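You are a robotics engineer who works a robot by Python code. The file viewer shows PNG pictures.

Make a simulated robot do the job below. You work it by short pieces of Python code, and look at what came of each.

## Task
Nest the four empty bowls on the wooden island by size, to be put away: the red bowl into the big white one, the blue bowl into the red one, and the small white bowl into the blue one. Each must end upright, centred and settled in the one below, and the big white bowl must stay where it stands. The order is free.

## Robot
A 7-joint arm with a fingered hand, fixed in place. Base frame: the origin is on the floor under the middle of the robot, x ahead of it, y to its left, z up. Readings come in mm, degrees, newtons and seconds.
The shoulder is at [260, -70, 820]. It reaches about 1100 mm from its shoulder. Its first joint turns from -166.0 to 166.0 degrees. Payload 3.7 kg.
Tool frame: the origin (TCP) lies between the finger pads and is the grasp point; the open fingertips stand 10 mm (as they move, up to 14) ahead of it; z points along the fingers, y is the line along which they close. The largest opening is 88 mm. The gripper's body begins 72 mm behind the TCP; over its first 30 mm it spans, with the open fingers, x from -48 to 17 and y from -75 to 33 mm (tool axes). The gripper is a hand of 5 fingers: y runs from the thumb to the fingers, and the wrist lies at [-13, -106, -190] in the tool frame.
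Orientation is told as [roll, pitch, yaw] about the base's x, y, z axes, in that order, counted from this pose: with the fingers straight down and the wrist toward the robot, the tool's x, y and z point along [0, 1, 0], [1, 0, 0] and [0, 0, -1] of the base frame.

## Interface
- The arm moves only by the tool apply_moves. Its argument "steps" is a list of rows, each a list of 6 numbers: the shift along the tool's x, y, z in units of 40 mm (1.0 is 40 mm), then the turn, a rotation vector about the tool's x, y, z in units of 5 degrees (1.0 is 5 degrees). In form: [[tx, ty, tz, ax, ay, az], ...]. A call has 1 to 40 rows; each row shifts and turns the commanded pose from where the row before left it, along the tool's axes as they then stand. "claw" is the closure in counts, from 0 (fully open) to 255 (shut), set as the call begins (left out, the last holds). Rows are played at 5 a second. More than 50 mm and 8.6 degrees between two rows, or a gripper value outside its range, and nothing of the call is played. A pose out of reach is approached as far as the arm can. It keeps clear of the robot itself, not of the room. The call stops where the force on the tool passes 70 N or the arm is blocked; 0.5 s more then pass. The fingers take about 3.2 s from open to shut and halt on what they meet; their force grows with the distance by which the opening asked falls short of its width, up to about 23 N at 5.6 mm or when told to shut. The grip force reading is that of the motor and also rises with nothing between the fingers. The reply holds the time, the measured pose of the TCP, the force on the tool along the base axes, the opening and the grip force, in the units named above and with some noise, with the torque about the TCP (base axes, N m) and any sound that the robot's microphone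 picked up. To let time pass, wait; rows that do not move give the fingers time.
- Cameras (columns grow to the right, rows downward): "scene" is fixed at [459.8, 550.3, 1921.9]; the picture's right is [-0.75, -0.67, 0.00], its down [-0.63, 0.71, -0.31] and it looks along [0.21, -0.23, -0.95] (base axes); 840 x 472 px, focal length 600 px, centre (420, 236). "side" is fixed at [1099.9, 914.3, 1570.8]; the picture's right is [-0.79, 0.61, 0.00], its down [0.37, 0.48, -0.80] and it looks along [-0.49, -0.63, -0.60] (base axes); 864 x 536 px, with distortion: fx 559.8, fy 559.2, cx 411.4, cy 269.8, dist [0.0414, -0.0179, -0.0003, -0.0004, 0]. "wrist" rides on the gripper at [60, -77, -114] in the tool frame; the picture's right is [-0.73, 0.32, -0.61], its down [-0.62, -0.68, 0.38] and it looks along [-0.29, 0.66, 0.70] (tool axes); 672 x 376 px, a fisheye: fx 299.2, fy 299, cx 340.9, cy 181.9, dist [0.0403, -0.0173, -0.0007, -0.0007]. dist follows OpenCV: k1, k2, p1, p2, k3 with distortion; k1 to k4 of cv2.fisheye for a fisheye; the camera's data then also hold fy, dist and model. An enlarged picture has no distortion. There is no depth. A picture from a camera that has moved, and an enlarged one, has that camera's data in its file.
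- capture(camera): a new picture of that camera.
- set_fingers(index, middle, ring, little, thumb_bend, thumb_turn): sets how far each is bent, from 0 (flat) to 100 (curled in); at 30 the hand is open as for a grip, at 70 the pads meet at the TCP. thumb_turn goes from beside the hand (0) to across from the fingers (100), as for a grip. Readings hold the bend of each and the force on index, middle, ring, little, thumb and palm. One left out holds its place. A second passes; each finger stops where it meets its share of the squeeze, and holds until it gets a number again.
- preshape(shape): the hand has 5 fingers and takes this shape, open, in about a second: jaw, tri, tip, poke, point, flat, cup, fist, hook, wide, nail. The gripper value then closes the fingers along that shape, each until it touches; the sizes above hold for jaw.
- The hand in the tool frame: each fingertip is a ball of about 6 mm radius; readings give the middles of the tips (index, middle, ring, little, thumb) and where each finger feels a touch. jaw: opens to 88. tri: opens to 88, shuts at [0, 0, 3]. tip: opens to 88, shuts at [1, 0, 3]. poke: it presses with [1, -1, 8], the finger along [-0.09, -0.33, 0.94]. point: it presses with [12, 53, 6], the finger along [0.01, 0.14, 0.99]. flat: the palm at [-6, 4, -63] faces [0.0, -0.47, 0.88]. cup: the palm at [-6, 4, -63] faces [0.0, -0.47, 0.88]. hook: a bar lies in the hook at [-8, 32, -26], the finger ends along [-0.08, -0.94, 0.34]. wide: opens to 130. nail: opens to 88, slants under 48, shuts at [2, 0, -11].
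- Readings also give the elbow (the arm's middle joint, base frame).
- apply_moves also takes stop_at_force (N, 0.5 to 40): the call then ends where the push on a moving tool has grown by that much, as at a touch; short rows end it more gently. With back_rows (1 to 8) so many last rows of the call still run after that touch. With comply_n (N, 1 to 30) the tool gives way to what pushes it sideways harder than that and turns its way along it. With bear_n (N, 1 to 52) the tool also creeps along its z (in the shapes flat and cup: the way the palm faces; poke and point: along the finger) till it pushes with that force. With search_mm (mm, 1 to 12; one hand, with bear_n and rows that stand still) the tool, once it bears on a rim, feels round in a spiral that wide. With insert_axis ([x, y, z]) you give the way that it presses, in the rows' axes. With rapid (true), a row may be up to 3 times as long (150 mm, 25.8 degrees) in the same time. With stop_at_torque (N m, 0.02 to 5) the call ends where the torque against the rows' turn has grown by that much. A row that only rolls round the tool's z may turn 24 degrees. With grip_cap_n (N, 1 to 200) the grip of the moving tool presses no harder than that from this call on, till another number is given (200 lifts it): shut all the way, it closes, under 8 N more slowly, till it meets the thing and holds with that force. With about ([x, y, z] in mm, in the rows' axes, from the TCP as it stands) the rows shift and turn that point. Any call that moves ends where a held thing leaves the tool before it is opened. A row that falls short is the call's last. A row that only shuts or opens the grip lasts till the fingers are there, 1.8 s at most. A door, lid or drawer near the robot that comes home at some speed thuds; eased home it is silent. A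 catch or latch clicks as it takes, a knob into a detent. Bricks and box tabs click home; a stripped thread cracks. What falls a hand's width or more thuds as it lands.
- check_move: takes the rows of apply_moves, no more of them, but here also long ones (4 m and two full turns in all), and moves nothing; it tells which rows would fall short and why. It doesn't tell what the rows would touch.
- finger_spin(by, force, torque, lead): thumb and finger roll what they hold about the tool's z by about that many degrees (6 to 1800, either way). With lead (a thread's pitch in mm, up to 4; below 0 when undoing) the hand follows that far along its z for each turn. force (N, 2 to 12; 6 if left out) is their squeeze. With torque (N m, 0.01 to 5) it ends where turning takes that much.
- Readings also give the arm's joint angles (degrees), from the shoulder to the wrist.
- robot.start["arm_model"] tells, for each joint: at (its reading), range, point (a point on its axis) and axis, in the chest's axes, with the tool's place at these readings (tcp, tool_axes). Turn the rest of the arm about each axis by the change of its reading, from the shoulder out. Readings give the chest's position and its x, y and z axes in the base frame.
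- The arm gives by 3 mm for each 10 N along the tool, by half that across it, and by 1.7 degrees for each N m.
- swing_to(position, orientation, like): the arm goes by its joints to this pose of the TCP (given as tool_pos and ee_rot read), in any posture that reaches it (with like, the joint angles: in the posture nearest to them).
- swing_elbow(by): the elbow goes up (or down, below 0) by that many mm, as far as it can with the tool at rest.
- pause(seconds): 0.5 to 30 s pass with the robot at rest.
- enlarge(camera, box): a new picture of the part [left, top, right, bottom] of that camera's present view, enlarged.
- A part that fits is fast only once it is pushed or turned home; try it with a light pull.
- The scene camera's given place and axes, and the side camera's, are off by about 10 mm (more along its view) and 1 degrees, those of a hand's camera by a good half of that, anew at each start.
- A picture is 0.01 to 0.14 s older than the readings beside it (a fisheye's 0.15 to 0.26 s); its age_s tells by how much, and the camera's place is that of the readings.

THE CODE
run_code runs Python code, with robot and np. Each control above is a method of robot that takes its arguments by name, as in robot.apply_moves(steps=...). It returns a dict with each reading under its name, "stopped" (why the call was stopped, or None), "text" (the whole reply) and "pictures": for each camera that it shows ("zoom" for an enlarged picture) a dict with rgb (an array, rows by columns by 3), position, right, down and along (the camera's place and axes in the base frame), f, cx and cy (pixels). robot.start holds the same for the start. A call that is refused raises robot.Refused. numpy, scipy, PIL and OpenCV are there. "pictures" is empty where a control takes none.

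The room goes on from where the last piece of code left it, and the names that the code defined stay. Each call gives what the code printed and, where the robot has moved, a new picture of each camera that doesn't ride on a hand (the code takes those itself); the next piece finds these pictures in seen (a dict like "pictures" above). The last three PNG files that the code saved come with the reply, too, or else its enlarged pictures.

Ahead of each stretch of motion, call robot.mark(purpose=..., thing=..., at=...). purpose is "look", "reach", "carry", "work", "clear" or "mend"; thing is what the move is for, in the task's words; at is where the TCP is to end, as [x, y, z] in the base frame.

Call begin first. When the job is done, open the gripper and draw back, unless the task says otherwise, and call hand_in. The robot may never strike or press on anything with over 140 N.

Request:
begin()

```text
The code runs in /workdir/runs/start0.
clock: 0.0
tool_pos: [383.7, 211.8, 1271.3]
ee_rot: [-0.1, 0.0, 0.0]
wrist_force: [-1.2, 0.2, -0.1]
torque: [0.03, 0.0, 0.0]
gripper_width: 87.9
grasp_force: 0.1
shape: jaw
bend: [30.0, 30.0, 30.0, 30.0, 30.0, 97.0]
finger forces: [0.0, 0.0, 0.1, 0.0, 0.0, 0.0]
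fingertips: [[4.4, 49.1, 1.5], [-9.4, 49.3, 2.6], [-23.1, 49.9, -0.1], [-37.1, 47.3, -15.5], [0.3, -50.4, 1.5]]
joint angles: [-12.2, -28.5, 35.0, 87.2, -10.5, 90.5, 45.0]
elbow: [68.4, -88.0, 1245.7]
chest position: [260.9, -0.5, 819.9]
chest axes: [[1.0, 0.0002, -0.0005], [-0.0002, 1.0, 0.0001], [0.0005, -0.0001, 1.0]]
at 0 s; pictures: scene, side
```

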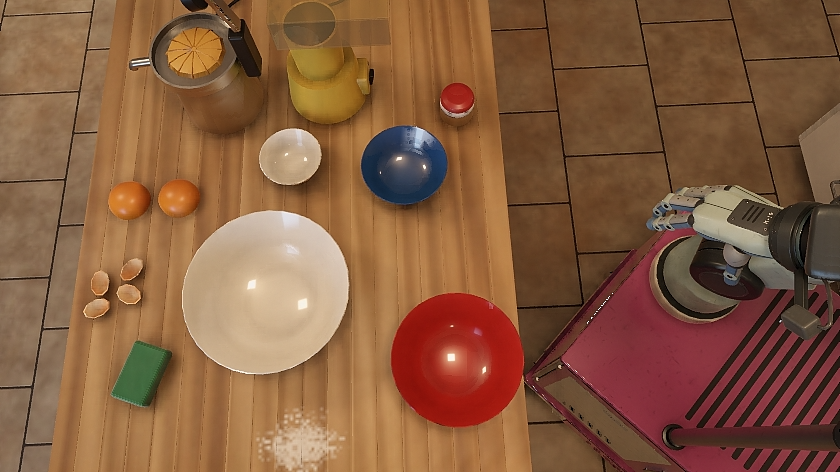

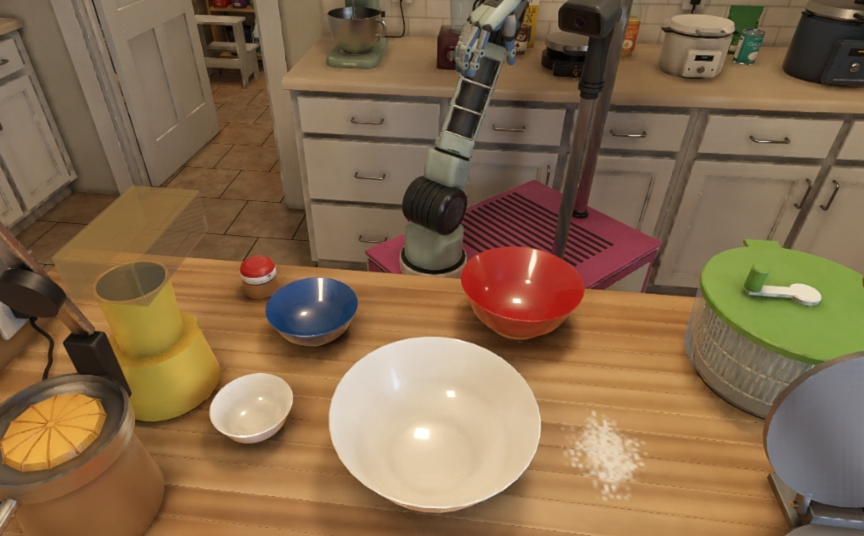

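```python
import numpy as np, json
s=robot.start
for k,v in s.items():
    if k!='pictures' and k!='text': print(k, v)
for c,p in s['pictures'].items():
    print(c,{k:(v if k!='rgb' else v.shape) for k,v in p.items()})
from PIL import Image
r=robot.capture(camera='wrist')
p=r['pictures']['wrist']
print({k:(v if k!='rgb' else v.shape) for k,v in p.items()})
Image.fromarray(p['rgb']).save('w0.png')
```

```text
stopped None
clock 0.0
tool_pos [383.7, 211.8, 1271.3]
ee_rot [-0.1, 0.0, 0.0]
wrist_force [-1.2, 0.2, -0.1]
torque [0.03, 0.0, 0.0]
gripper_width 87.9
grasp_force 0.1
shape jaw
bend [30.0, 30.0, 30.0, 30.0, 30.0, 97.0]
finger forces [0.0, 0.0, 0.1, 0.0, 0.0, 0.0]
fingertips [[4.4, 49.1, 1.5], [-9.4, 49.3, 2.6], [-23.1, 49.9, -0.1], [-37.1, 47.3, -15.5], [0.3, -50.4, 1.5]]
joint angles [-12.2, -28.5, 35.0, 87.2, -10.5, 90.5, 45.0]
elbow [68.4, -88.0, 1245.7]
chest position [260.9, -0.5, 819.9]
chest axes [[1.0, 0.0002, -0.0005], [-0.0002, 1.0, 0.0001], [0.0005, -0.0001, 1.0]]
arm_model {'at': [-12.22, -28.51, 34.99, 87.24, -10.46, 90.52, 45.0], 'range': [[-164.0, 164.0], [-84.0, 118.0], [-147.0, 147.0], [2.0, 147.0], [-164.0, 164.0], [-115.0, 115.0], [-172.0, 172.0]], 'point': [[-0.4, -70.0, -159.5], [-0.4, -70.0, 0.5], [-65.8, -84.1, 123.4], [-193.9, -87.2, 426.6], [-140.6, 0.7, 519.9], [16.6, 199.6, 641.7], [58.7, 199.6, 585.8]], 'axis': [[0.0005, -0.0001, -1.0], [-0.2116, 0.9773, -0.0002], [-0.467, -0.101, 0.8785], [-0.6657, 0.694, -0.2741], [0.5588, 0.7071, 0.4332], [-0.5649, 0.7071, -0.4254], [0.602, 0.0006, -0.7985]], 'slides': [False, False, False, False, False, False, False], 'tcp': [122.5, 212.3, 451.9], 'tool_axes': [[-0.0003, 1.0, 0.0004], [1.0, 0.0003, 0.0002], [0.0002, 0.0004, -1.0]]}
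scene {'position': array([ 459.8,  550.3, 1921.9]), 'right': array([-0.7451, -0.6669,  0.    ]), 'down': array([-0.6344,  0.7088, -0.3084]), 'along': array([ 0.2057, -0.2298, -0.9513]), 'f': 599.8, 'cx': 420.0, 'cy': 236.0, 'age_s': 0.044, 'rgb': (472, 840, 3)}
wrist {'position': array([ 308.2,  271.8, 1384.2]), 'right': array([ 0.3242, -0.7265,  0.6059]), 'down': array([-0.6809, -0.6238, -0.3838]), 'along': array([ 0.6568, -0.2881, -0.6968]), 'f': 299.2, 'cx': 340.9, 'cy': 181.9, 'fy': 299.0, 'dist': array([ 0.0403, -0.0173, -0.0007, -0.0007]), 'model': 'fisheye', 'age_s': 0.185, 'rgb': (376, 672, 3)}
side {'position': array([1099.9,  914.3, 1570.8]), 'right': array([-0.7901,  0.613 ,  0.    ]), 'down': array([ 0.3699,  0.4767, -0.7975]), 'along': array([-0.4888, -0.6301, -0.6034]), 'f': 559.8, 'cx': 411.4, 'cy': 269.8, 'fy': 559.2, 'dist': array([ 0.0414, -0.0179, -0.0003, -0.0004,  0.    ]), 'model': 'radial', 'age_s': 0.031, 'rgb': (536, 864, 3)}
{'position': array([ 308.2,  271.8, 1384.2]), 'right': array([ 0.3242, -0.7265,  0.6059]), 'down': array([-0.6809, -0.6238, -0.3838]), 'along': array([ 0.6568, -0.2881, -0.6968]), 'f': 299.2, 'cx': 340.9, 'cy': 181.9, 'fy': 299.0, 'dist': array([ 0.0403, -0.0173, -0.0007, -0.0007]), 'model': 'fisheye', 'age_s': 0.185, 'rgb': (376, 672, 3)}
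at 0 s; pictures: w0.png
```

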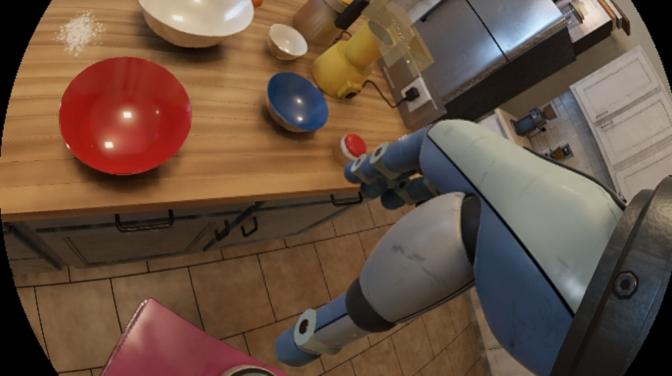

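```python
W0=p
Z={}
def zoom(cam,box,name):
    r=robot.enlarge(camera=cam,box=box)
    z=r['pictures']['zoom']; Z[name]=z
    Image.fromarray(z['rgb']).save(name+'.png')
    print(name,{k:(v if k!='rgb' else v.shape) for k,v in z.items()})
    return z
zoom('side',[440,220,610,360],'side_red')
zoom('side',[190,240,380,460],'side_blue')
zoom('side',[310,320,560,530],'side_big')
```

```text
side_red {'position': array([1099.9,  914.3, 1570.8]), 'right': array([-0.7901,  0.613 ,  0.    ]), 'down': array([ 0.3699,  0.4767, -0.7975]), 'along': array([-0.4888, -0.6301, -0.6034]), 'f': 2148.2, 'cx': -2.3, 'cy': 191.3, 'age_s': 0.031, 'rgb': (538, 864, 3)}
side_blue {'position': array([1099.9,  914.3, 1570.8]), 'right': array([-0.7901,  0.613 ,  0.    ]), 'down': array([ 0.3699,  0.4767, -0.7975]), 'along': array([-0.4888, -0.6301, -0.6034]), 'f': 1372.0, 'cx': 739.7, 'cy': 72.9, 'age_s': 0.031, 'rgb': (538, 864, 3)}
side_big {'position': array([1099.9,  914.3, 1570.8]), 'right': array([-0.7901,  0.613 ,  0.    ]), 'down': array([ 0.3699,  0.4767, -0.7975]), 'along': array([-0.4888, -0.6301, -0.6034]), 'f': 1444.3, 'cx': 371.3, 'cy': -129.4, 'age_s': 0.031, 'rgb': (538, 864, 3)}
at 0 s; pictures: side_red.png, side_blue.png, side_big.png
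```

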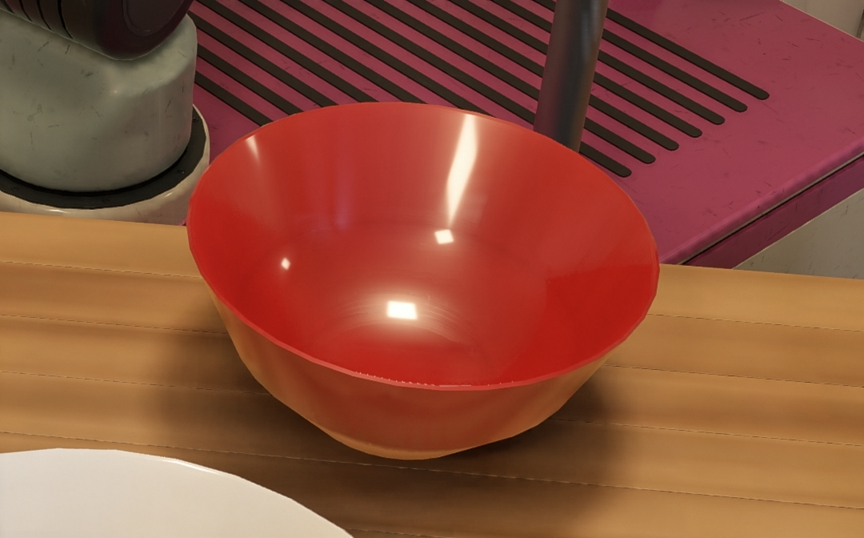

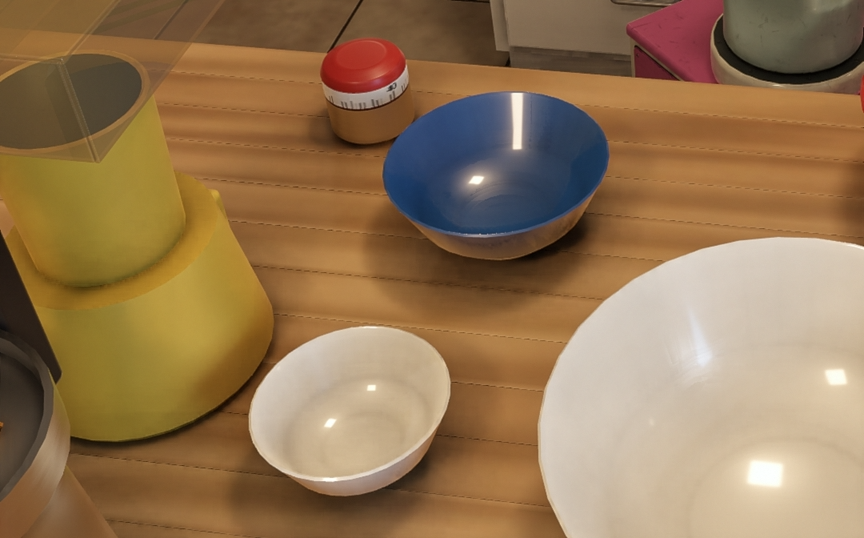

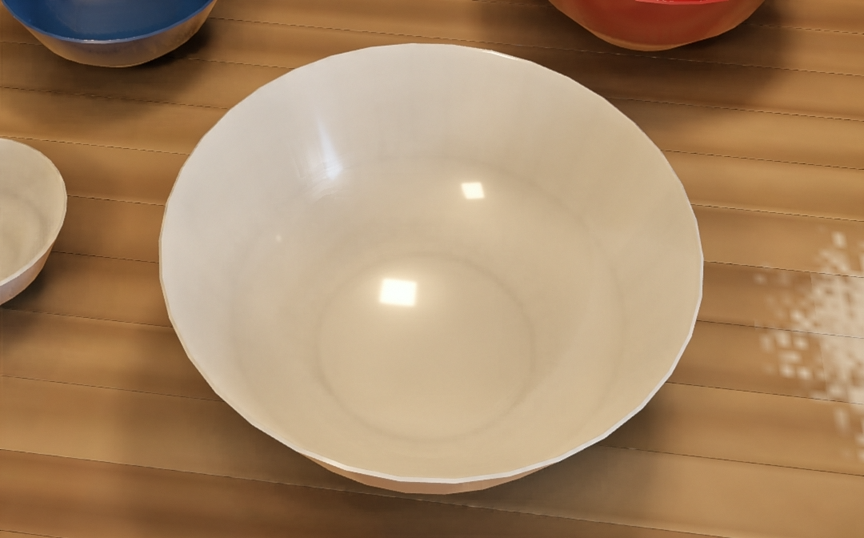

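```python
zoom('scene',[370,275,545,445],'scene_red')
zoom('scene',[245,70,490,220],'scene_blue')
zoom('scene',[165,195,365,390],'scene_big')
```

```text
scene_red {'position': array([ 459.8,  550.3, 1921.9]), 'right': array([-0.7451, -0.6669,  0.    ]), 'down': array([-0.6344,  0.7088, -0.3084]), 'along': array([ 0.2057, -0.2298, -0.9513]), 'f': 1665.4, 'cx': 315.9, 'cy': -108.3, 'age_s': 0.044, 'rgb': (472, 840, 3)}
scene_blue {'position': array([ 459.8,  550.3, 1921.9]), 'right': array([-0.7451, -0.6669,  0.    ]), 'down': array([-0.6344,  0.7088, -0.3084]), 'along': array([ 0.2057, -0.2298, -0.9513]), 'f': 1887.4, 'cx': 585.2, 'cy': 522.3, 'age_s': 0.044, 'rgb': (472, 840, 3)}
scene_big {'position': array([ 459.8,  550.3, 1921.9]), 'right': array([-0.7451, -0.6669,  0.    ]), 'down': array([-0.6344,  0.7088, -0.3084]), 'along': array([ 0.2057, -0.2298, -0.9513]), 'f': 1451.9, 'cx': 795.2, 'cy': 99.2, 'age_s': 0.044, 'rgb': (472, 840, 3)}
at 0 s; pictures: scene_red.png, scene_blue.png, scene_big.png
```

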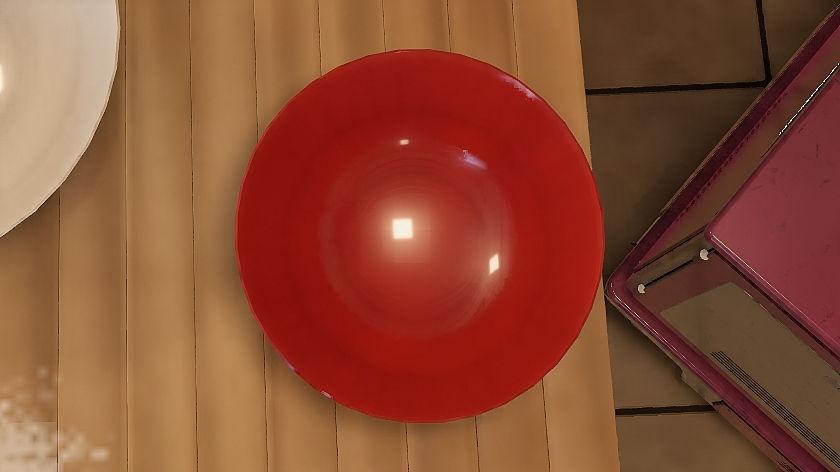

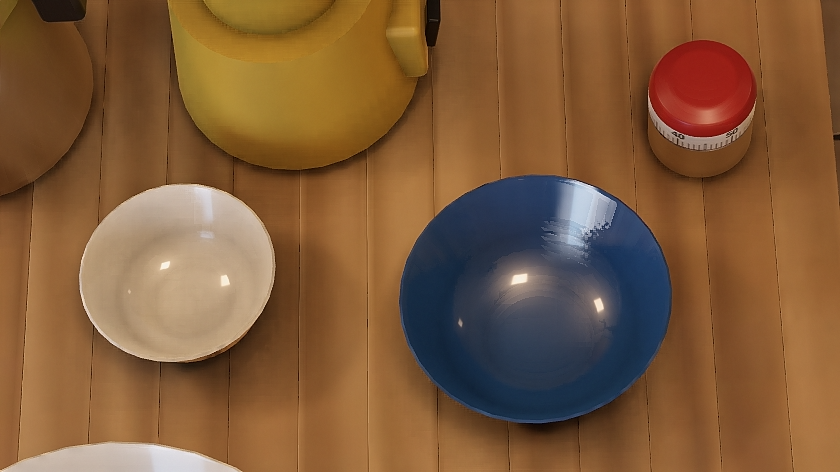

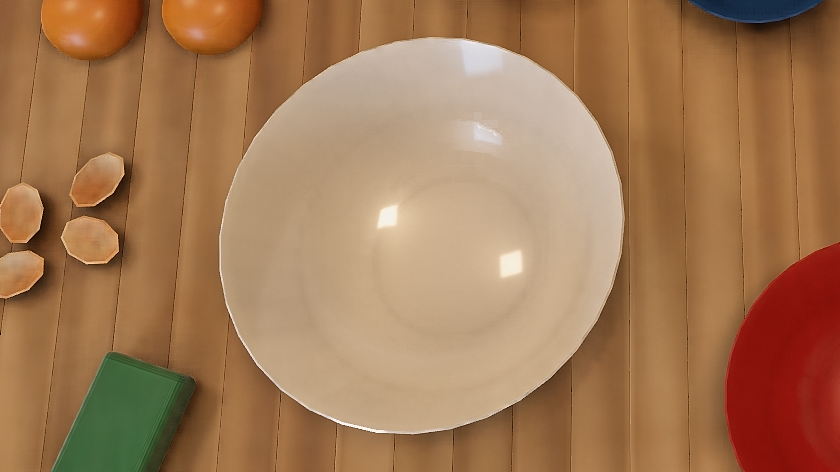

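```python
import cv2
from scipy.optimize import least_squares
from scipy.spatial.transform import Rotation as Rot
from scipy.ndimage import map_coordinates, gaussian_filter
def camR(p):
    M=np.array([p['right'],p['down'],p['along']]).T
    u,_,vt=np.linalg.svd(M); return u@vt
def rays_cam(p,uv):
    uv=np.atleast_2d(np.array(uv,float))
    K=np.array([[p['f'],0,p['cx']],[0,p.get('fy',p['f']),p['cy']],[0,0,1]])
    m=p.get('model')
    if m=='fisheye':
        x=(uv[:,0]-K[0,2])/K[0,0]; y=(uv[:,1]-K[1,2])/K[1,1]
        td=np.hypot(x,y); t=td.copy(); k=p['dist']
        for _ in range(30):
            t=td/(1+k[0]*t**2+k[1]*t**4+k[2]*t**6+k[3]*t**8)
        s=np.sin(t)/np.maximum(td,1e-9)
        return np.c_[x*s,y*s,np.cos(t)]
    elif m=='radial':
        n=cv2.undistortPoints(uv.reshape(-1,1,2),K,np.array(p['dist'])).reshape(-1,2)
    else:
        n=np.c_[(uv[:,0]-K[0,2])/K[0,0],(uv[:,1]-K[1,2])/K[1,1]]
    d=np.c_[n,np.ones(len(n))]
    return d/np.linalg.norm(d,axis=1)[:,None]
def proj(p,X,R=None,C=None):
    X=np.atleast_2d(np.array(X,float))
    R=camR(p) if R is None else R; C=np.array(p['position']) if C is None else C
    c=(X-C)@R
    m=p.get('model'); fx=p['f']; fy=p.get('fy',fx)
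    if m=='fisheye':
        r=np.hypot(c[:,0],c[:,1]); t=np.arctan2(r,c[:,2]); k=p['dist']
        td=t*(1+k[0]*t**2+k[1]*t**4+k[2]*t**6+k[3]*t**8)
        x=c[:,0]/r*td; y=c[:,1]/r*td
    else:
        x=c[:,0]/c[:,2]; y=c[:,1]/c[:,2]
        if m=='radial':
            k1,k2,p1,p2,k3=p['dist']; r2=x*x+y*y; f=1+k1*r2+k2*r2**2+k3*r2**3
            x,y=x*f+2*p1*x*y+p2*(r2+2*x*x), y*f+p1*(r2+2*y*y)+2*p2*x*y
    return np.c_[fx*x+p['cx'],fy*y+p['cy']]
def refine(p,pts,w=5,n=90):
    img=gaussian_filter(p['rgb'].astype(float),(0.7,0.7,0))
    e=cv2.fitEllipse(np.array(pts,np.float32))
    for it in range(2):
        (cx,cy),(a,b),ang=e; a/=2;b/=2; ang=np.radians(ang)
        t=np.linspace(0,2*np.pi,n,endpoint=False)
        Rm=np.array([[np.cos(ang),-np.sin(ang)],[np.sin(ang),np.cos(ang)]])
        P=np.c_[a*np.cos(t),b*np.sin(t)]@Rm.T+[cx,cy]
        N=np.c_[b*np.cos(t),a*np.sin(t)]@Rm.T; N/=np.linalg.norm(N,axis=1)[:,None]
        ww=w if it==0 else min(w,3)
        ss=np.arange(-ww,ww+.01,0.25); out=[]
        for q,nn in zip(P,N):
            L=q+ss[:,None]*nn
            v=np.stack([map_coordinates(img[...,c],[L[:,1],L[:,0]],order=1) for c in range(3)],1)
            g=np.linalg.norm(v[4:]-v[:-4],axis=1); i=np.argmax(g)
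            out.append(list(L[i+2])+[g[i],ss[i+2]])
        out=np.array(out)
        e=cv2.fitEllipse(out[:,:2].astype(np.float32))
    good=(np.abs(out[:,3])<1.8)&(out[:,2]>8)
    return out[good,:2]
init={
('red','side'):(Z['side_red'],[(188,225),(245,137),(385,101),(530,131),(620,185),(659,265),(610,352),(470,389),(330,365),(225,300)]),
('blue','side'):(Z['side_blue'],[(383,175),(420,118),(510,91),(580,110),(609,155),(575,207),(480,237),(410,218)]),
('small','side'):(Z['side_blue'],[(249,415),(285,355),(370,326),(430,345),(451,388),(420,445),(330,481),(270,462)]),
('big','side'):(Z['side_big'],[(160,260),(205,137),(300,68),(430,43),(560,75),(660,150),(703,270),(668,380),(560,462),(440,483),(310,455),(215,390)]),
('red','scene'):(Z['scene_red'],[(236,240),(285,105),(415,49),(540,97),(604,240),(550,370),(420,422),(290,370)]),
('blue','scene'):(Z['scene_blue'],[(400,298),(440,212),(535,175),(630,208),(672,295),(630,385),(535,422),(440,388)]),
('small','scene'):(Z['scene_blue'],[(80,275),(110,212),(180,184),(245,205),(275,265),(245,333),(175,362),(105,337)]),
('big','scene'):(Z['scene_big'],[(220,250),(280,105),(440,38),(570,90),(624,220),(560,370),(400,433),(275,385)]),
('red','wrist'):(W0,[(59,115),(78,76),(125,57),(170,72),(192,112),(175,153),(125,174),(80,160)]),
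('blue','wrist'):(W0,[(266,92),(273,76),(290,72),(315,85),(328,110),(322,127),(303,130),(278,115)]),
('small','wrist'):(W0,[(269,33),(275,25),(287,25),(301,34),(307,47),(302,55),(290,55),(275,45)]),
}
rim={}
vis={}
for k,(p,pts) in init.items():
    e=refine(p,pts,w=2.5 if k[1]=='wrist' else 4); rim[k]=(p,e)
    im=vis.setdefault(id(p),p['rgb'].copy())
    for q in e: cv2.circle(im,(int(round(q[0])),int(round(q[1]))),1,(0,255,0),-1)
    print(k,len(e))
ims=[cv2.resize(v,(640,400)) for v in vis.values()]
ims.append(np.zeros_like(ims[0]))
Image.fromarray(np.vstack([np.hstack(ims[i:i+2]) for i in range(0,8,2)])).save('rims.png')
names=['big','red','blue','small']; cams=['scene','side','wrist']
def plane(p,uv,z,R=None,C=None):
    R=camR(p) if R is None else R; C=np.array(p['position']) if C is None else C
    d=rays_cam(p,uv)@R.T
    return C+d*((z-C[2])/d[:,2])[:,None]
def res(x,free=True):
    out=[]
    for (b,c),(p,e) in rim.items():
        bx=x[4*names.index(b):][:4]; cx=x[16+6*cams.index(c):][:6]
        R=Rot.from_rotvec(np.radians(cx[3:])).as_matrix()@camR(p); C=p['position']+cx[:3]
        X=plane(p,e+0.5,bx[2],R,C)
        sig={'scene':0.5,'side':0.6,'wrist':1.5}[c]*np.sqrt(len(e)/10)
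        out.append((np.hypot(X[:,0]-bx[0],X[:,1]-bx[1])-bx[3])/sig)
    for i,c in enumerate(cams):
        cx=x[16+6*i:][:6]; s=(0.55 if c=='wrist' else 1)*(1 if free else 1e-3)
        out.append(cx[:3]/(7*s)); out.append(cx[3:]/(0.6*s))
    return np.concatenate(out)
x0=np.r_[[780,550,980,135, 500,430,980,100, 780,210,950,75, 930,330,950,55],np.zeros(18)]
np.set_printoptions(precision=2,suppress=True,linewidth=150)
for free in (False,True):
    r=least_squares(res,x0,args=(free,)); print(r.cost); print(r.x[:16].reshape(4,4)); print(r.x[16:].reshape(3,6))
cov=np.linalg.inv(r.jac.T@r.jac); print(np.sqrt(np.diag(cov))[:16].reshape(4,4))
sol=r.x
```

```text
('red', 'side') 87
('blue', 'side') 86
('small', 'side') 90
('big', 'side') 90
('red', 'scene') 85
('blue', 'scene') 88
('small', 'scene') 90
('big', 'scene') 90
('red', 'wrist') 90
('blue', 'wrist') 88
('small', 'wrist') 90
9533.177054231708
[[786.69 555.6  982.19 134.77]
 [492.48 437.12 983.01 102.99]
 [786.42 239.72 951.56  77.11]
 [953.17 363.53 943.69  57.25]]
[[ 0.02  0.02  0.    0.   -0.    0.  ]
 [-0.01 -0.01  0.01 -0.    0.   -0.  ]
 [-0.   -0.   -0.   -0.    0.   -0.  ]]
35.793611475689474
[[ 793.4   572.32 1014.58  129.73]
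 [ 505.04  449.1  1004.29   99.89]
 [ 793.07  260.31  974.24   74.51]
 [ 955.81  380.97  963.67   54.93]]
[[ 4.81  6.29 -0.89  0.46 -0.72  0.81]
 [-5.73 -0.63 -1.39 -0.24  0.34  0.12]
 [ 0.28 -1.71  0.69 -0.21  0.2  -0.39]]
[[3.93 3.63 4.96 0.93]
 [3.28 3.42 5.   0.71]
 [4.05 3.89 5.24 0.55]
 [4.72 3.89 5.35 0.41]]
at 0 s; pictures: rims.png
```

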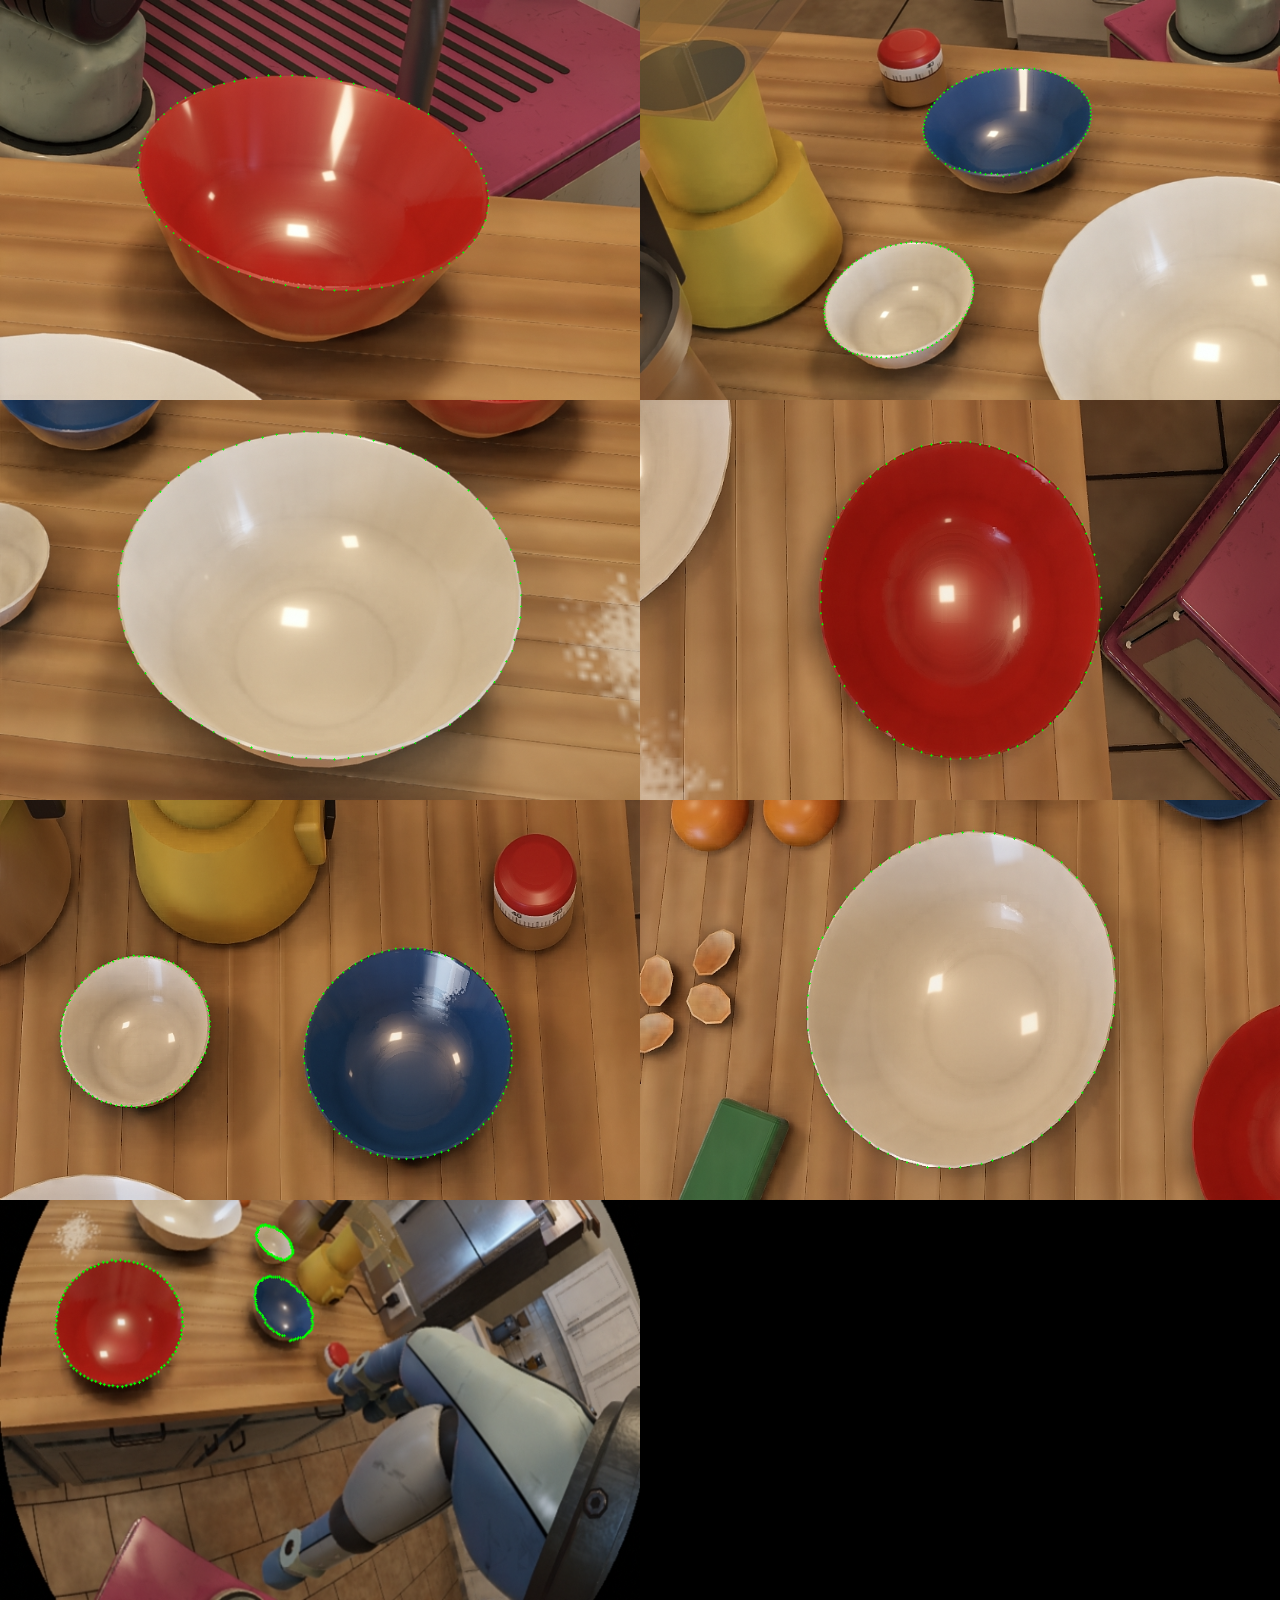

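```python
def cal(c,p,x=None):
    x=sol if x is None else x
    cx=x[16+6*cams.index(c):][:6]
    return Rot.from_rotvec(np.radians(cx[3:])).as_matrix()@camR(p), p['position']+cx[:3]
R0=np.array([[0,1,0],[1,0,0],[0,0,-1.]]).T
def toolR(rpy): return Rot.from_euler('xyz',rpy,degrees=True).as_matrix()@R0
def rpy_of(R): return Rot.from_matrix(R@R0.T).as_euler('xyz',degrees=True)
def tips_world(r): return np.array(r['tool_pos'])+np.array(r['fingertips'])@toolR(r['ee_rot']).T
T=tips_world(s)
for cam,box,name in [('scene',[630,160,840,350],'scene_hand'),('side',[430,0,560,100],'side_hand')]:
    z=zoom(cam,box,name)
    im=z['rgb'].copy()
    for q in proj(z,T,*cal(cam,z)): cv2.circle(im,(int(q[0]),int(q[1])),3,(0,255,0),-1)
    for q in proj(z,T): cv2.circle(im,(int(q[0]),int(q[1])),2,(255,0,0),-1)
    print(proj(z,T,*cal(cam,z)))
    Image.fromarray(im).save(name+'.png')
im=cv2.resize(W0['rgb'],None,fx=2,fy=2,interpolation=cv2.INTER_CUBIC)
for q in proj(W0,T,*cal('wrist',W0))*2: cv2.circle(im,(int(q[0]),int(q[1])),3,(0,255,0),-1)
for q in proj(W0,T)*2: cv2.circle(im,(int(q[0]),int(q[1])),2,(255,0,0),-1)
Image.fromarray(im).save('w_hand.png')
```

```text
scene_hand {'position': array([ 459.8,  550.3, 1921.9]), 'right': array([-0.75, -0.67,  0.  ]), 'down': array([-0.63,  0.71, -0.31]), 'along': array([ 0.21, -0.23, -0.95]), 'f': 1490.1, 'cx': -203.4, 'cy': 188.8, 'age_s': 0.044, 'rgb': (472, 840, 3)}
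[[368.51 153.29]
 [385.01 133.03]
 [403.51 109.68]
 [438.86  79.86]
 [556.73 288.42]]
side_hand {'position': array([1099.9,  914.3, 1570.8]), 'right': array([-0.79,  0.61,  0.  ]), 'down': array([ 0.37,  0.48, -0.8 ]), 'along': array([-0.49, -0.63, -0.6 ]), 'f': 3045.5, 'cx': -20.2, 'cy': 1456.4, 'age_s': 0.031, 'rgb': (538, 864, 3)}
[[290.08 389.4 ]
 [259.64 381.89]
 [229.68 362.66]
 [209.04 300.63]
 [506.87 327.84]]
at 0 s; pictures: scene_hand.png, side_hand.png, w_hand.png
```

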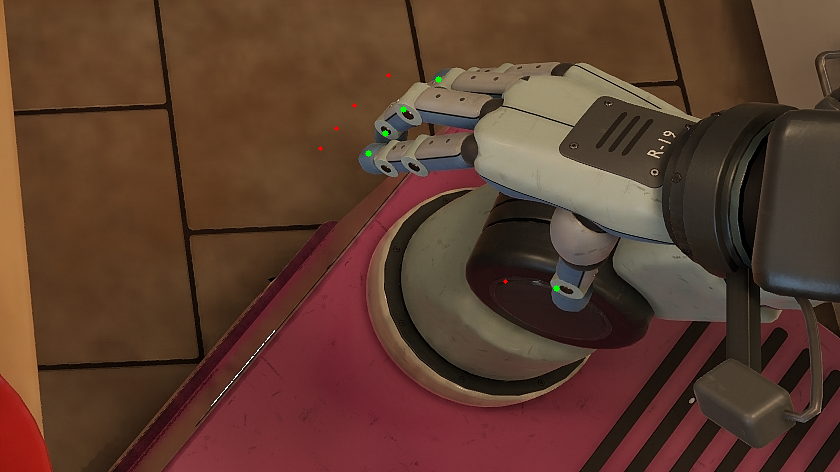

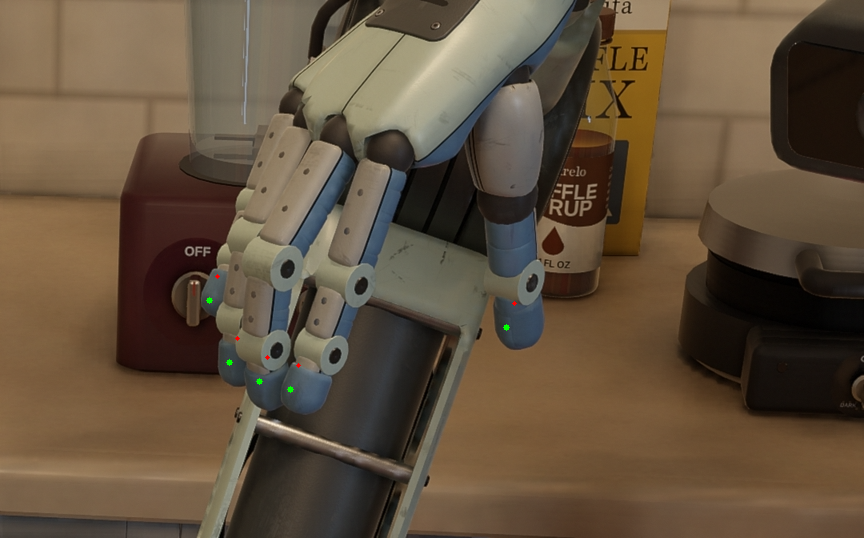

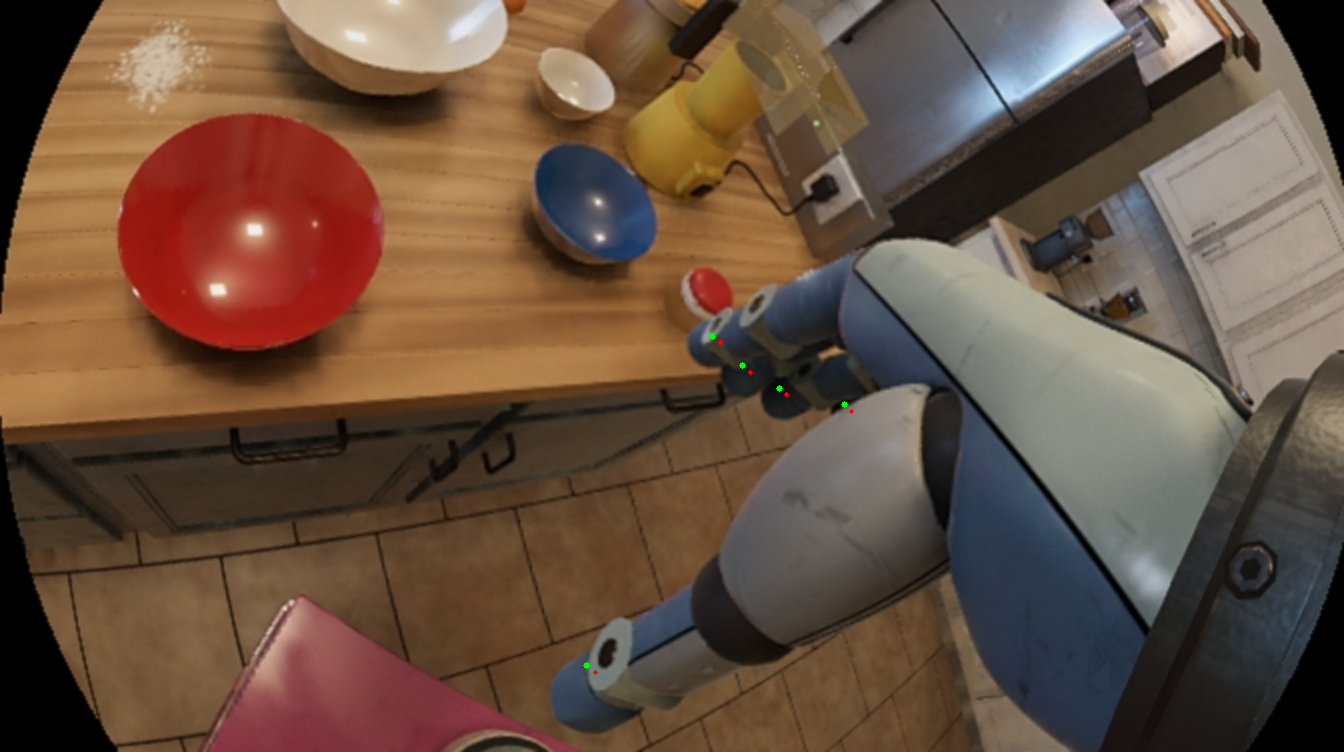

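```python
def cal(c,p,x=None):
    x=sol if x is None else x
    cx=x[16+6*cams.index(c):][:6]; R=camR(p)
    return R@Rot.from_rotvec(np.radians(cx[3:])).as_matrix(), p['position']+R@cx[:3]
obs_rim=[(b,c,p,e) for (b,c),(p,e) in rim.items()]
obs_pt=[('side',Z['side_hand'],T[[0,1,2,4]],np.array([(305,395),(268,390),(238,367),(520,331)]),5),
        ('scene',Z['scene_hand'],T[[0,4]],np.array([(374,160),(567,295)]),3.5),
        ('wrist',W0,T[[0,1,2,4]],np.array([(708,346),(742,378),(782,400),(588,697)])/2,2.5)]
def res(x):
    out=[]
    for b,c,p,e in obs_rim:
        bx=x[4*names.index(b):][:4]; R,C=cal(c,p,x)
        X=plane(p,e+0.5,bx[2],R,C)
        sig={'scene':0.5,'side':0.6,'wrist':1.5}[c]*np.sqrt(len(e)/10)
        out.append((np.hypot(X[:,0]-bx[0],X[:,1]-bx[1])-bx[3])/sig)
    for c,p,X,uv,sg in obs_pt:
        out.append(((proj(p,X,*cal(c,p,x))-uv)/sg).ravel())
    for i,c in enumerate(cams):
        cx=x[16+6*i:][:6]; s_=(0.55 if c=='wrist' else 1)
        out.append(cx[:3]/(np.array([6,6,10])*s_)); out.append(cx[3:]/(0.6*s_))
    return np.concatenate(out)
r=least_squares(res,np.r_[sol[:16],np.zeros(18)]); sol=r.x
print(r.cost); print(sol[:16].reshape(4,4)); print(sol[16:].reshape(3,6))
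cov=np.linalg.inv(r.jac.T@r.jac); print(np.sqrt(np.diag(cov))[:16].reshape(4,4))
for c,p,X,uv,sg in obs_pt: print(c,(proj(p,X,*cal(c,p))-uv).ravel())
zoom('scene',[245,390,365,472],'scene_flour')
zoom('side',[545,400,665,510],'side_flour')
zoom('wrist',[40,0,340,190],'wrist_z0')
```

```text
41.128846526817036
[[ 794.26  569.18 1019.3   128.47]
 [ 508.89  447.14 1009.19   98.82]
 [ 794.14  260.35  979.36   73.78]
 [ 955.31  379.86  969.03   54.4 ]]
[[-7.26 -0.43  6.53  0.21 -1.15 -0.51]
 [ 1.96 -4.9   9.42  0.37 -0.04 -0.19]
 [ 1.7  -3.03  4.36 -0.36  0.34  0.2 ]]
[[2.84 2.77 1.92 0.81]
 [1.36 1.75 1.88 0.61]
 [2.61 1.74 2.06 0.46]
 [3.59 2.46 2.2  0.36]]
side [-4.59 -1.41  1.71 -4.03  1.52 -0.42 -1.99  0.45]
scene [ 1.27 -0.41 -1.25  1.25]
wrist [ 1.98  1.43  0.32  0.41 -0.92  0.79 -2.18 -2.84]
scene_flour {'position': array([ 459.8,  550.3, 1921.9]), 'right': array([-0.75, -0.67,  0.  ]), 'down': array([-0.63,  0.71, -0.31]), 'along': array([ 0.21, -0.23, -0.95]), 'f': 3452.6, 'cx': 1082.0, 'cy': -886.4, 'age_s': 0.044, 'rgb': (472, 840, 3)}
side_flour {'position': array([1099.9,  914.3, 1570.8]), 'right': array([-0.79,  0.61,  0.  ]), 'down': array([ 0.37,  0.48, -0.8 ]), 'along': array([-0.49, -0.63, -0.6 ]), 'f': 2753.4, 'cx': -512.6, 'cy': -635.5, 'age_s': 0.031, 'rgb': (538, 864, 3)}
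wrist_z0 {'position': array([ 308.2,  271.8, 1384.2]), 'right': array([ 0.32, -0.73,  0.61]), 'down': array([-0.68, -0.62, -0.38]), 'along': array([ 0.66, -0.29, -0.7 ]), 'f': 307.5, 'cx': 659.3, 'cy': 659.3, 'age_s': 0.185, 'rgb': (672, 672, 3)}
at 0 s; pictures: scene_flour.png, side_flour.png, wrist_z0.png
```

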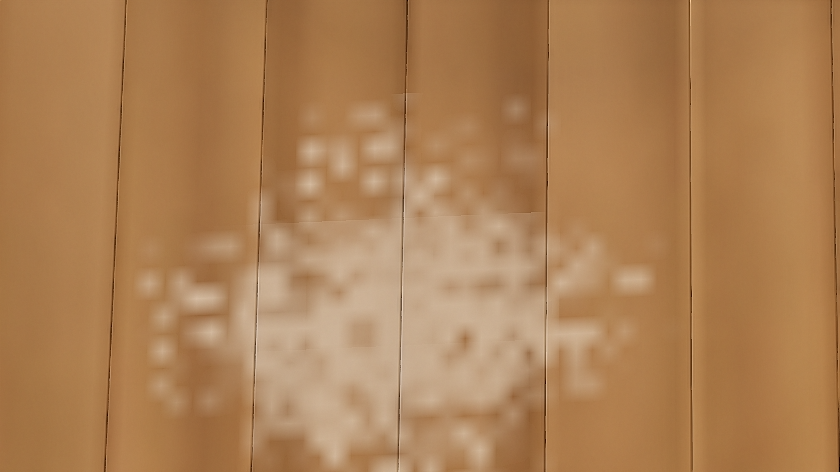

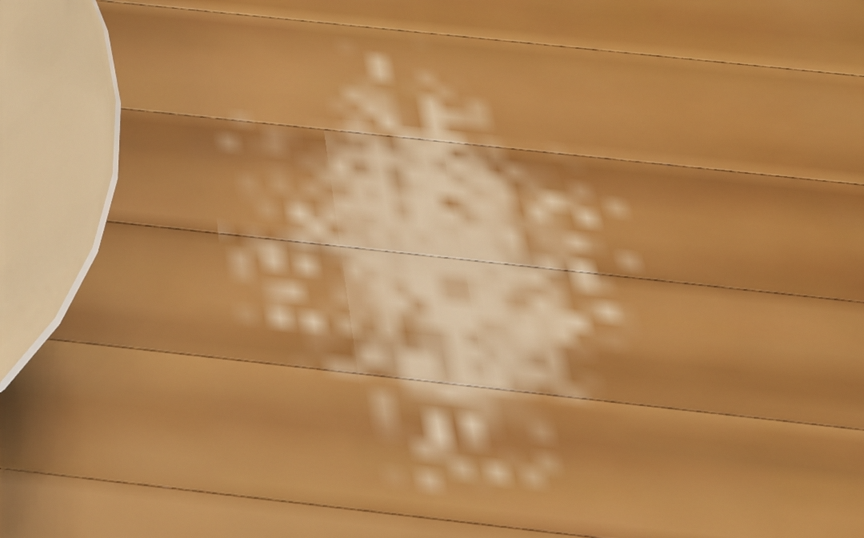

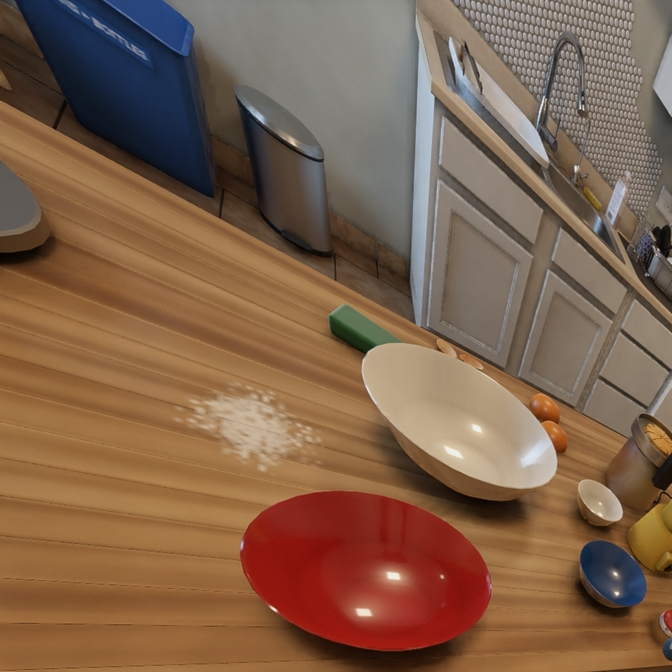

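```python
def tri(obs):
    A=np.zeros((3,3)); b=np.zeros(3); L=[]
    for c,p,uv in obs:
        R,C=cal(c,p); d=(rays_cam(p,np.array([uv])+0.5)@R.T)[0]
        M=np.eye(3)-np.outer(d,d); A+=M; b+=M@C; L.append((M,C))
    X=np.linalg.solve(A,b)
    return X,[round(float(np.linalg.norm(M@(X-C))),1) for M,C in L]
for a,b in [((632,279),(379,67)),((515,108),(228,140)),((361,332),(458,288)),((465,340),(452,207)),((148,283),(430,480)),((310,182),(313,323))]:
    print(tri([('scene',Z['scene_flour'],a),('side',Z['side_flour'],b)]))
zoom('scene',[110,0,480,210],'scene_app')
zoom('side',[0,170,320,536],'side_app')
zoom('wrist',[250,0,450,170],'wrist_app')
```

```text
(array([563.65, 653.54, 921.51]), [0.3, 0.3])
(array([619.36, 643.78, 921.85]), [0.2, 0.2])
(array([608.15, 713.7 , 921.85]), [0.2, 0.2])
(array([586.09, 696.02, 919.86]), [0.0, 0.0])
(array([660.55, 744.45, 921.49]), [0.1, 0.1])
(array([647.14, 696.37, 920.64]), [0.0, 0.0])
scene_app {'position': array([ 459.8,  550.3, 1921.9]), 'right': array([-0.75, -0.67,  0.  ]), 'down': array([-0.63,  0.71, -0.31]), 'along': array([ 0.21, -0.23, -0.95]), 'f': 1348.2, 'cx': 701.0, 'cy': 530.4, 'age_s': 0.044, 'rgb': (472, 840, 3)}
side_app {'position': array([1099.9,  914.3, 1570.8]), 'right': array([-0.79,  0.61,  0.  ]), 'down': array([ 0.37,  0.48, -0.8 ]), 'along': array([-0.49, -0.63, -0.6 ]), 'f': 827.2, 'cx': 658.6, 'cy': 147.1, 'age_s': 0.031, 'rgb': (538, 864, 3)}
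wrist_app {'position': array([ 308.2,  271.8, 1384.2]), 'right': array([ 0.32, -0.73,  0.61]), 'down': array([-0.68, -0.62, -0.38]), 'along': array([ 0.66, -0.29, -0.7 ]), 'f': 855.1, 'cx': 302.8, 'cy': 660.8, 'age_s': 0.185, 'rgb': (672, 672, 3)}
at 0 s; pictures: scene_app.png, side_app.png, wrist_app.png
```

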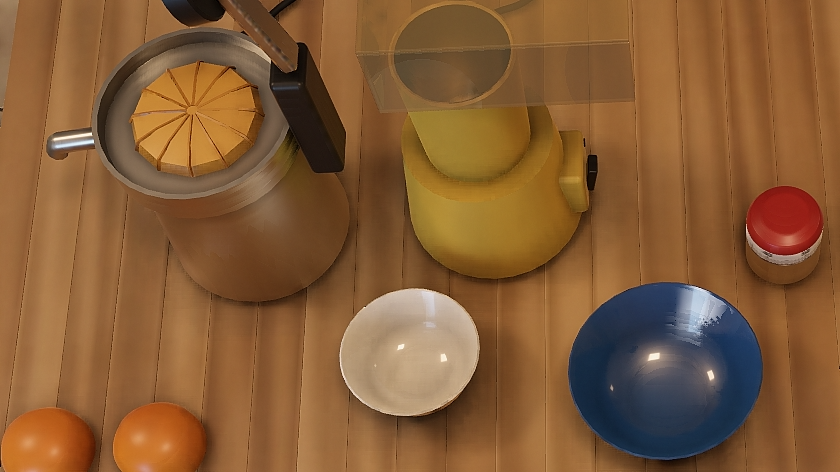

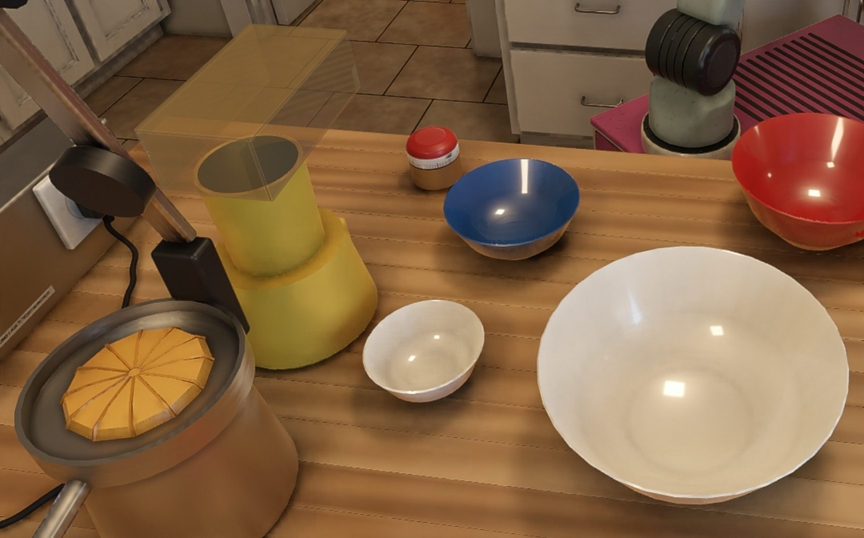

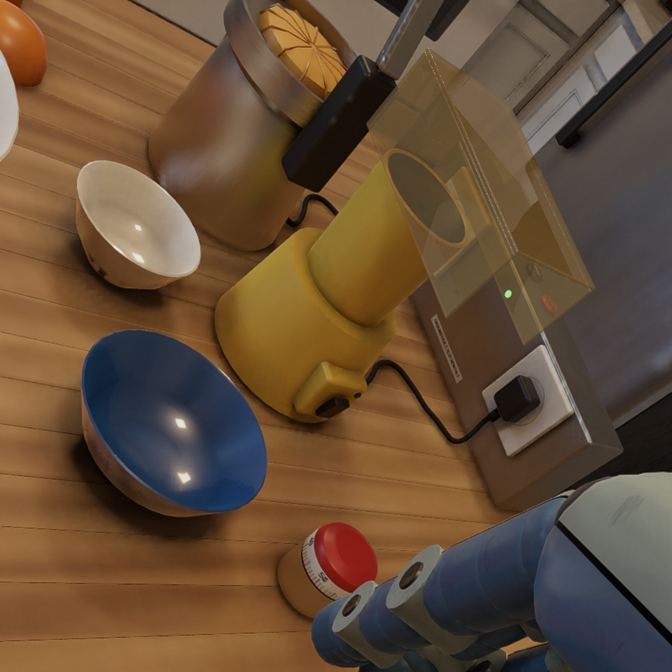

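```python
B={n:sol[4*i:4*i+4].copy() for i,n in enumerate(names)}
ZT=921
sil={'red':[('side',Z['side_red'],[(215,303),(228,333),(243,364),(256,381),(290,408),(330,436),(365,454),(410,460),(450,455),(500,440),(540,425),(560,410),(585,382)])],
'blue':[('side',Z['side_blue'],[(412,224),(430,241),(447,252),(470,258),(500,261),(525,256),(548,246),(570,231),(585,210)]),('wrist',Z['wrist_app'],[(83,430),(88,450),(104,474),(135,499),(165,515),(190,517)])],
'small':[('side',Z['side_blue'],[(300,484),(320,494),(345,496),(375,491),(400,478),(422,457),(436,432)]),('wrist',Z['wrist_app'],[(76,225),(82,248),(95,270),(110,284),(135,289),(155,288),(172,281)])],
'big':[('side',Z['side_big'],[(330,470),(380,488),(440,494),(490,488),(530,474)]),('wrist',W0,np.array([(290,40),(310,65),(345,88),(385,96),(425,92),(450,80)])/2)]}
zs=np.arange(0,101,5.)
print('h   ',zs)
for b,L in sil.items():
    for c,p,uv in L:
        R,C=cal(c,p)
        rr=[np.min(np.hypot(*(plane(p,np.array(uv)+.5,ZT+h,R,C)[:,:2]-B[b][:2]).T)) for h in zs]
        print(b,c,np.round(rr,0))
# big bowl inner rings
for nm,uv1,uv2 in [('floor',[(318,345),(430,253),(535,345),(430,440)],[(377,255),(455,178),(533,255),(455,335)])]:
    for h in (0,5,10,15):
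        for c,p,uv in (('side',Z['side_big'],uv1),('scene',Z['scene_big'],uv2)):
            print(nm,h,c,np.hypot(*(plane(p,np.array(uv)+.5,ZT+h,*cal(c,p))[:,:2]-B['big'][:2]).T))
sa,da,wa=Z['scene_app'],Z['side_app'],Z['wrist_app']
print('tube top',tri([('scene',sa,(451,53)),('side',da,(248,165)),('wrist',wa,(426,198))]))
print('timer top',tri([('scene',sa,(785,213)),('side',da,(432,137)),('wrist',wa,(347,556))]))
print('press cone',tri([('scene',sa,(191,109)),('side',da,(135,372)),('wrist',wa,(311,42))]))
print('hopper corner lowA',tri([('scene',sa,(380,112)),('side',da,(272,202)),('wrist',wa,(368,125))]))
print('hopper corner topA',tri([('scene',sa,(357,53)),('side',da,(252,137)),('wrist',wa,(429,48))]))
print('hopper corner lowB',tri([('scene',sa,(634,101)),('side',da,(358,92)),('wrist',wa,(527,345))]))
print('hopper corner topB',tri([('scene',sa,(630,40)),('side',da,(347,30)),('wrist',wa,(594,289))]))
print('black block top',tri([('scene',sa,(288,65)),('side',da,(183,250)),('wrist',wa,(378,70))]))
print('edge',plane(s['pictures']['scene'],[(489,0),(510,230),(531,470)],ZT,*cal('scene',s['pictures']['scene'])))
print('yellow base',plane(sa,[(412,225),(495,278),(578,230)],ZT,*cal('scene',sa)))
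print('press base',plane(sa,[(180,265),(255,302),(348,225)],ZT,*cal('scene',sa)))
S0=s['pictures']['scene'];D0=s['pictures']['side']
print('pole foot',plane(S0,[(672,436)],660,*cal('scene',S0)))
```

```text
h    [  0.   5.  10.  15.  20.  25.  30.  35.  40.  45.  50.  55.  60.  65.  70.  75.  80.  85.  90.  95. 100.]
red side [ 46.  50.  55.  60.  64.  68.  72.  76.  79.  81.  83.  85.  87.  89.  91.  94.  96. 100. 103. 107. 111.]
blue side [ 36.  41.  46.  51.  56.  59.  61.  64.  66.  69.  72.  75.  78.  82.  85.  89.  94.  98. 102. 107. 112.]
blue wrist [ 34.  38.  43.  47.  52.  57.  61.  64.  67.  71.  74.  78.  82.  86.  90.  94.  99. 103. 107. 112. 117.]
small side [28. 32. 36. 40. 43. 45. 47. 49. 52. 54. 57. 60. 63. 67. 70. 73. 77. 81. 84. 88. 92.]
small wrist [ 27.  31.  36.  40.  43.  46.  47.  49.  52.  56.  61.  66.  71.  77.  83.  89.  96. 102. 109. 116. 123.]
big side [ 77.  80.  83.  86.  88.  91.  94.  97. 100. 102. 105. 108. 110. 113. 115. 118. 120. 123. 126. 128. 131.]
big wrist [ 62.  68.  73.  78.  84.  88.  92.  97. 101. 104. 107. 110. 112. 115. 119. 122. 126. 130. 134. 138. 143.]
floor 0 side [55.44 64.66 58.08 48.78]
floor 0 scene [57.26 58.78 52.42 53.22]
floor 5 side [55.02 60.69 57.19 51.86]
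floor 5 scene [55.66 57.31 53.38 54.06]
floor 10 side [54.82 56.71 56.51 54.95]
floor 10 scene [54.08 55.86 54.36 54.93]
floor 15 side [54.84 52.74 56.04 58.04]
floor 15 scene [52.53 54.43 55.37 55.83]
tube top (array([1026.03,  226.97, 1116.26]), [0.4, 0.5, 0.2])
timer top (array([813.85,  99.06, 977.34]), [3.0, 1.3, 2.7])
press cone (array([1157.09,  375.44, 1081.21]), [1.5, 0.4, 1.2])
hopper corner lowA (array([1025.63,  294.83, 1119.27]), [0.3, 0.9, 0.9])
hopper corner topA (array([1023.18,  295.42, 1185.3 ]), [0.5, 0.7, 0.8])
hopper corner lowB (array([ 902.55,  147.38, 1123.03]), [22.2, 19.0, 39.4])
hopper corner topB (array([ 897.63,  146.82, 1186.92]), [21.9, 13.9, 33.1])
black block top (array([1098.21,  316.01, 1124.94]), [2.2, 2.4, 1.7])
edge [[ 935.07 -134.34  921.  ]
 [ 591.53  209.98  921.  ]
 [ 316.02  488.11  921.  ]]
yellow base [[1063.78  289.03  921.  ]
 [ 976.06  277.18  921.  ]
 [ 956.49  198.49  921.  ]]
press base [[1180.65  445.96  921.  ]
 [1107.84  426.53  921.  ]
 [1103.99  325.38  921.  ]]
pole foot [[112.35 234.22 660.  ]]
at 0 s; pictures: none, as the robot has not moved
```

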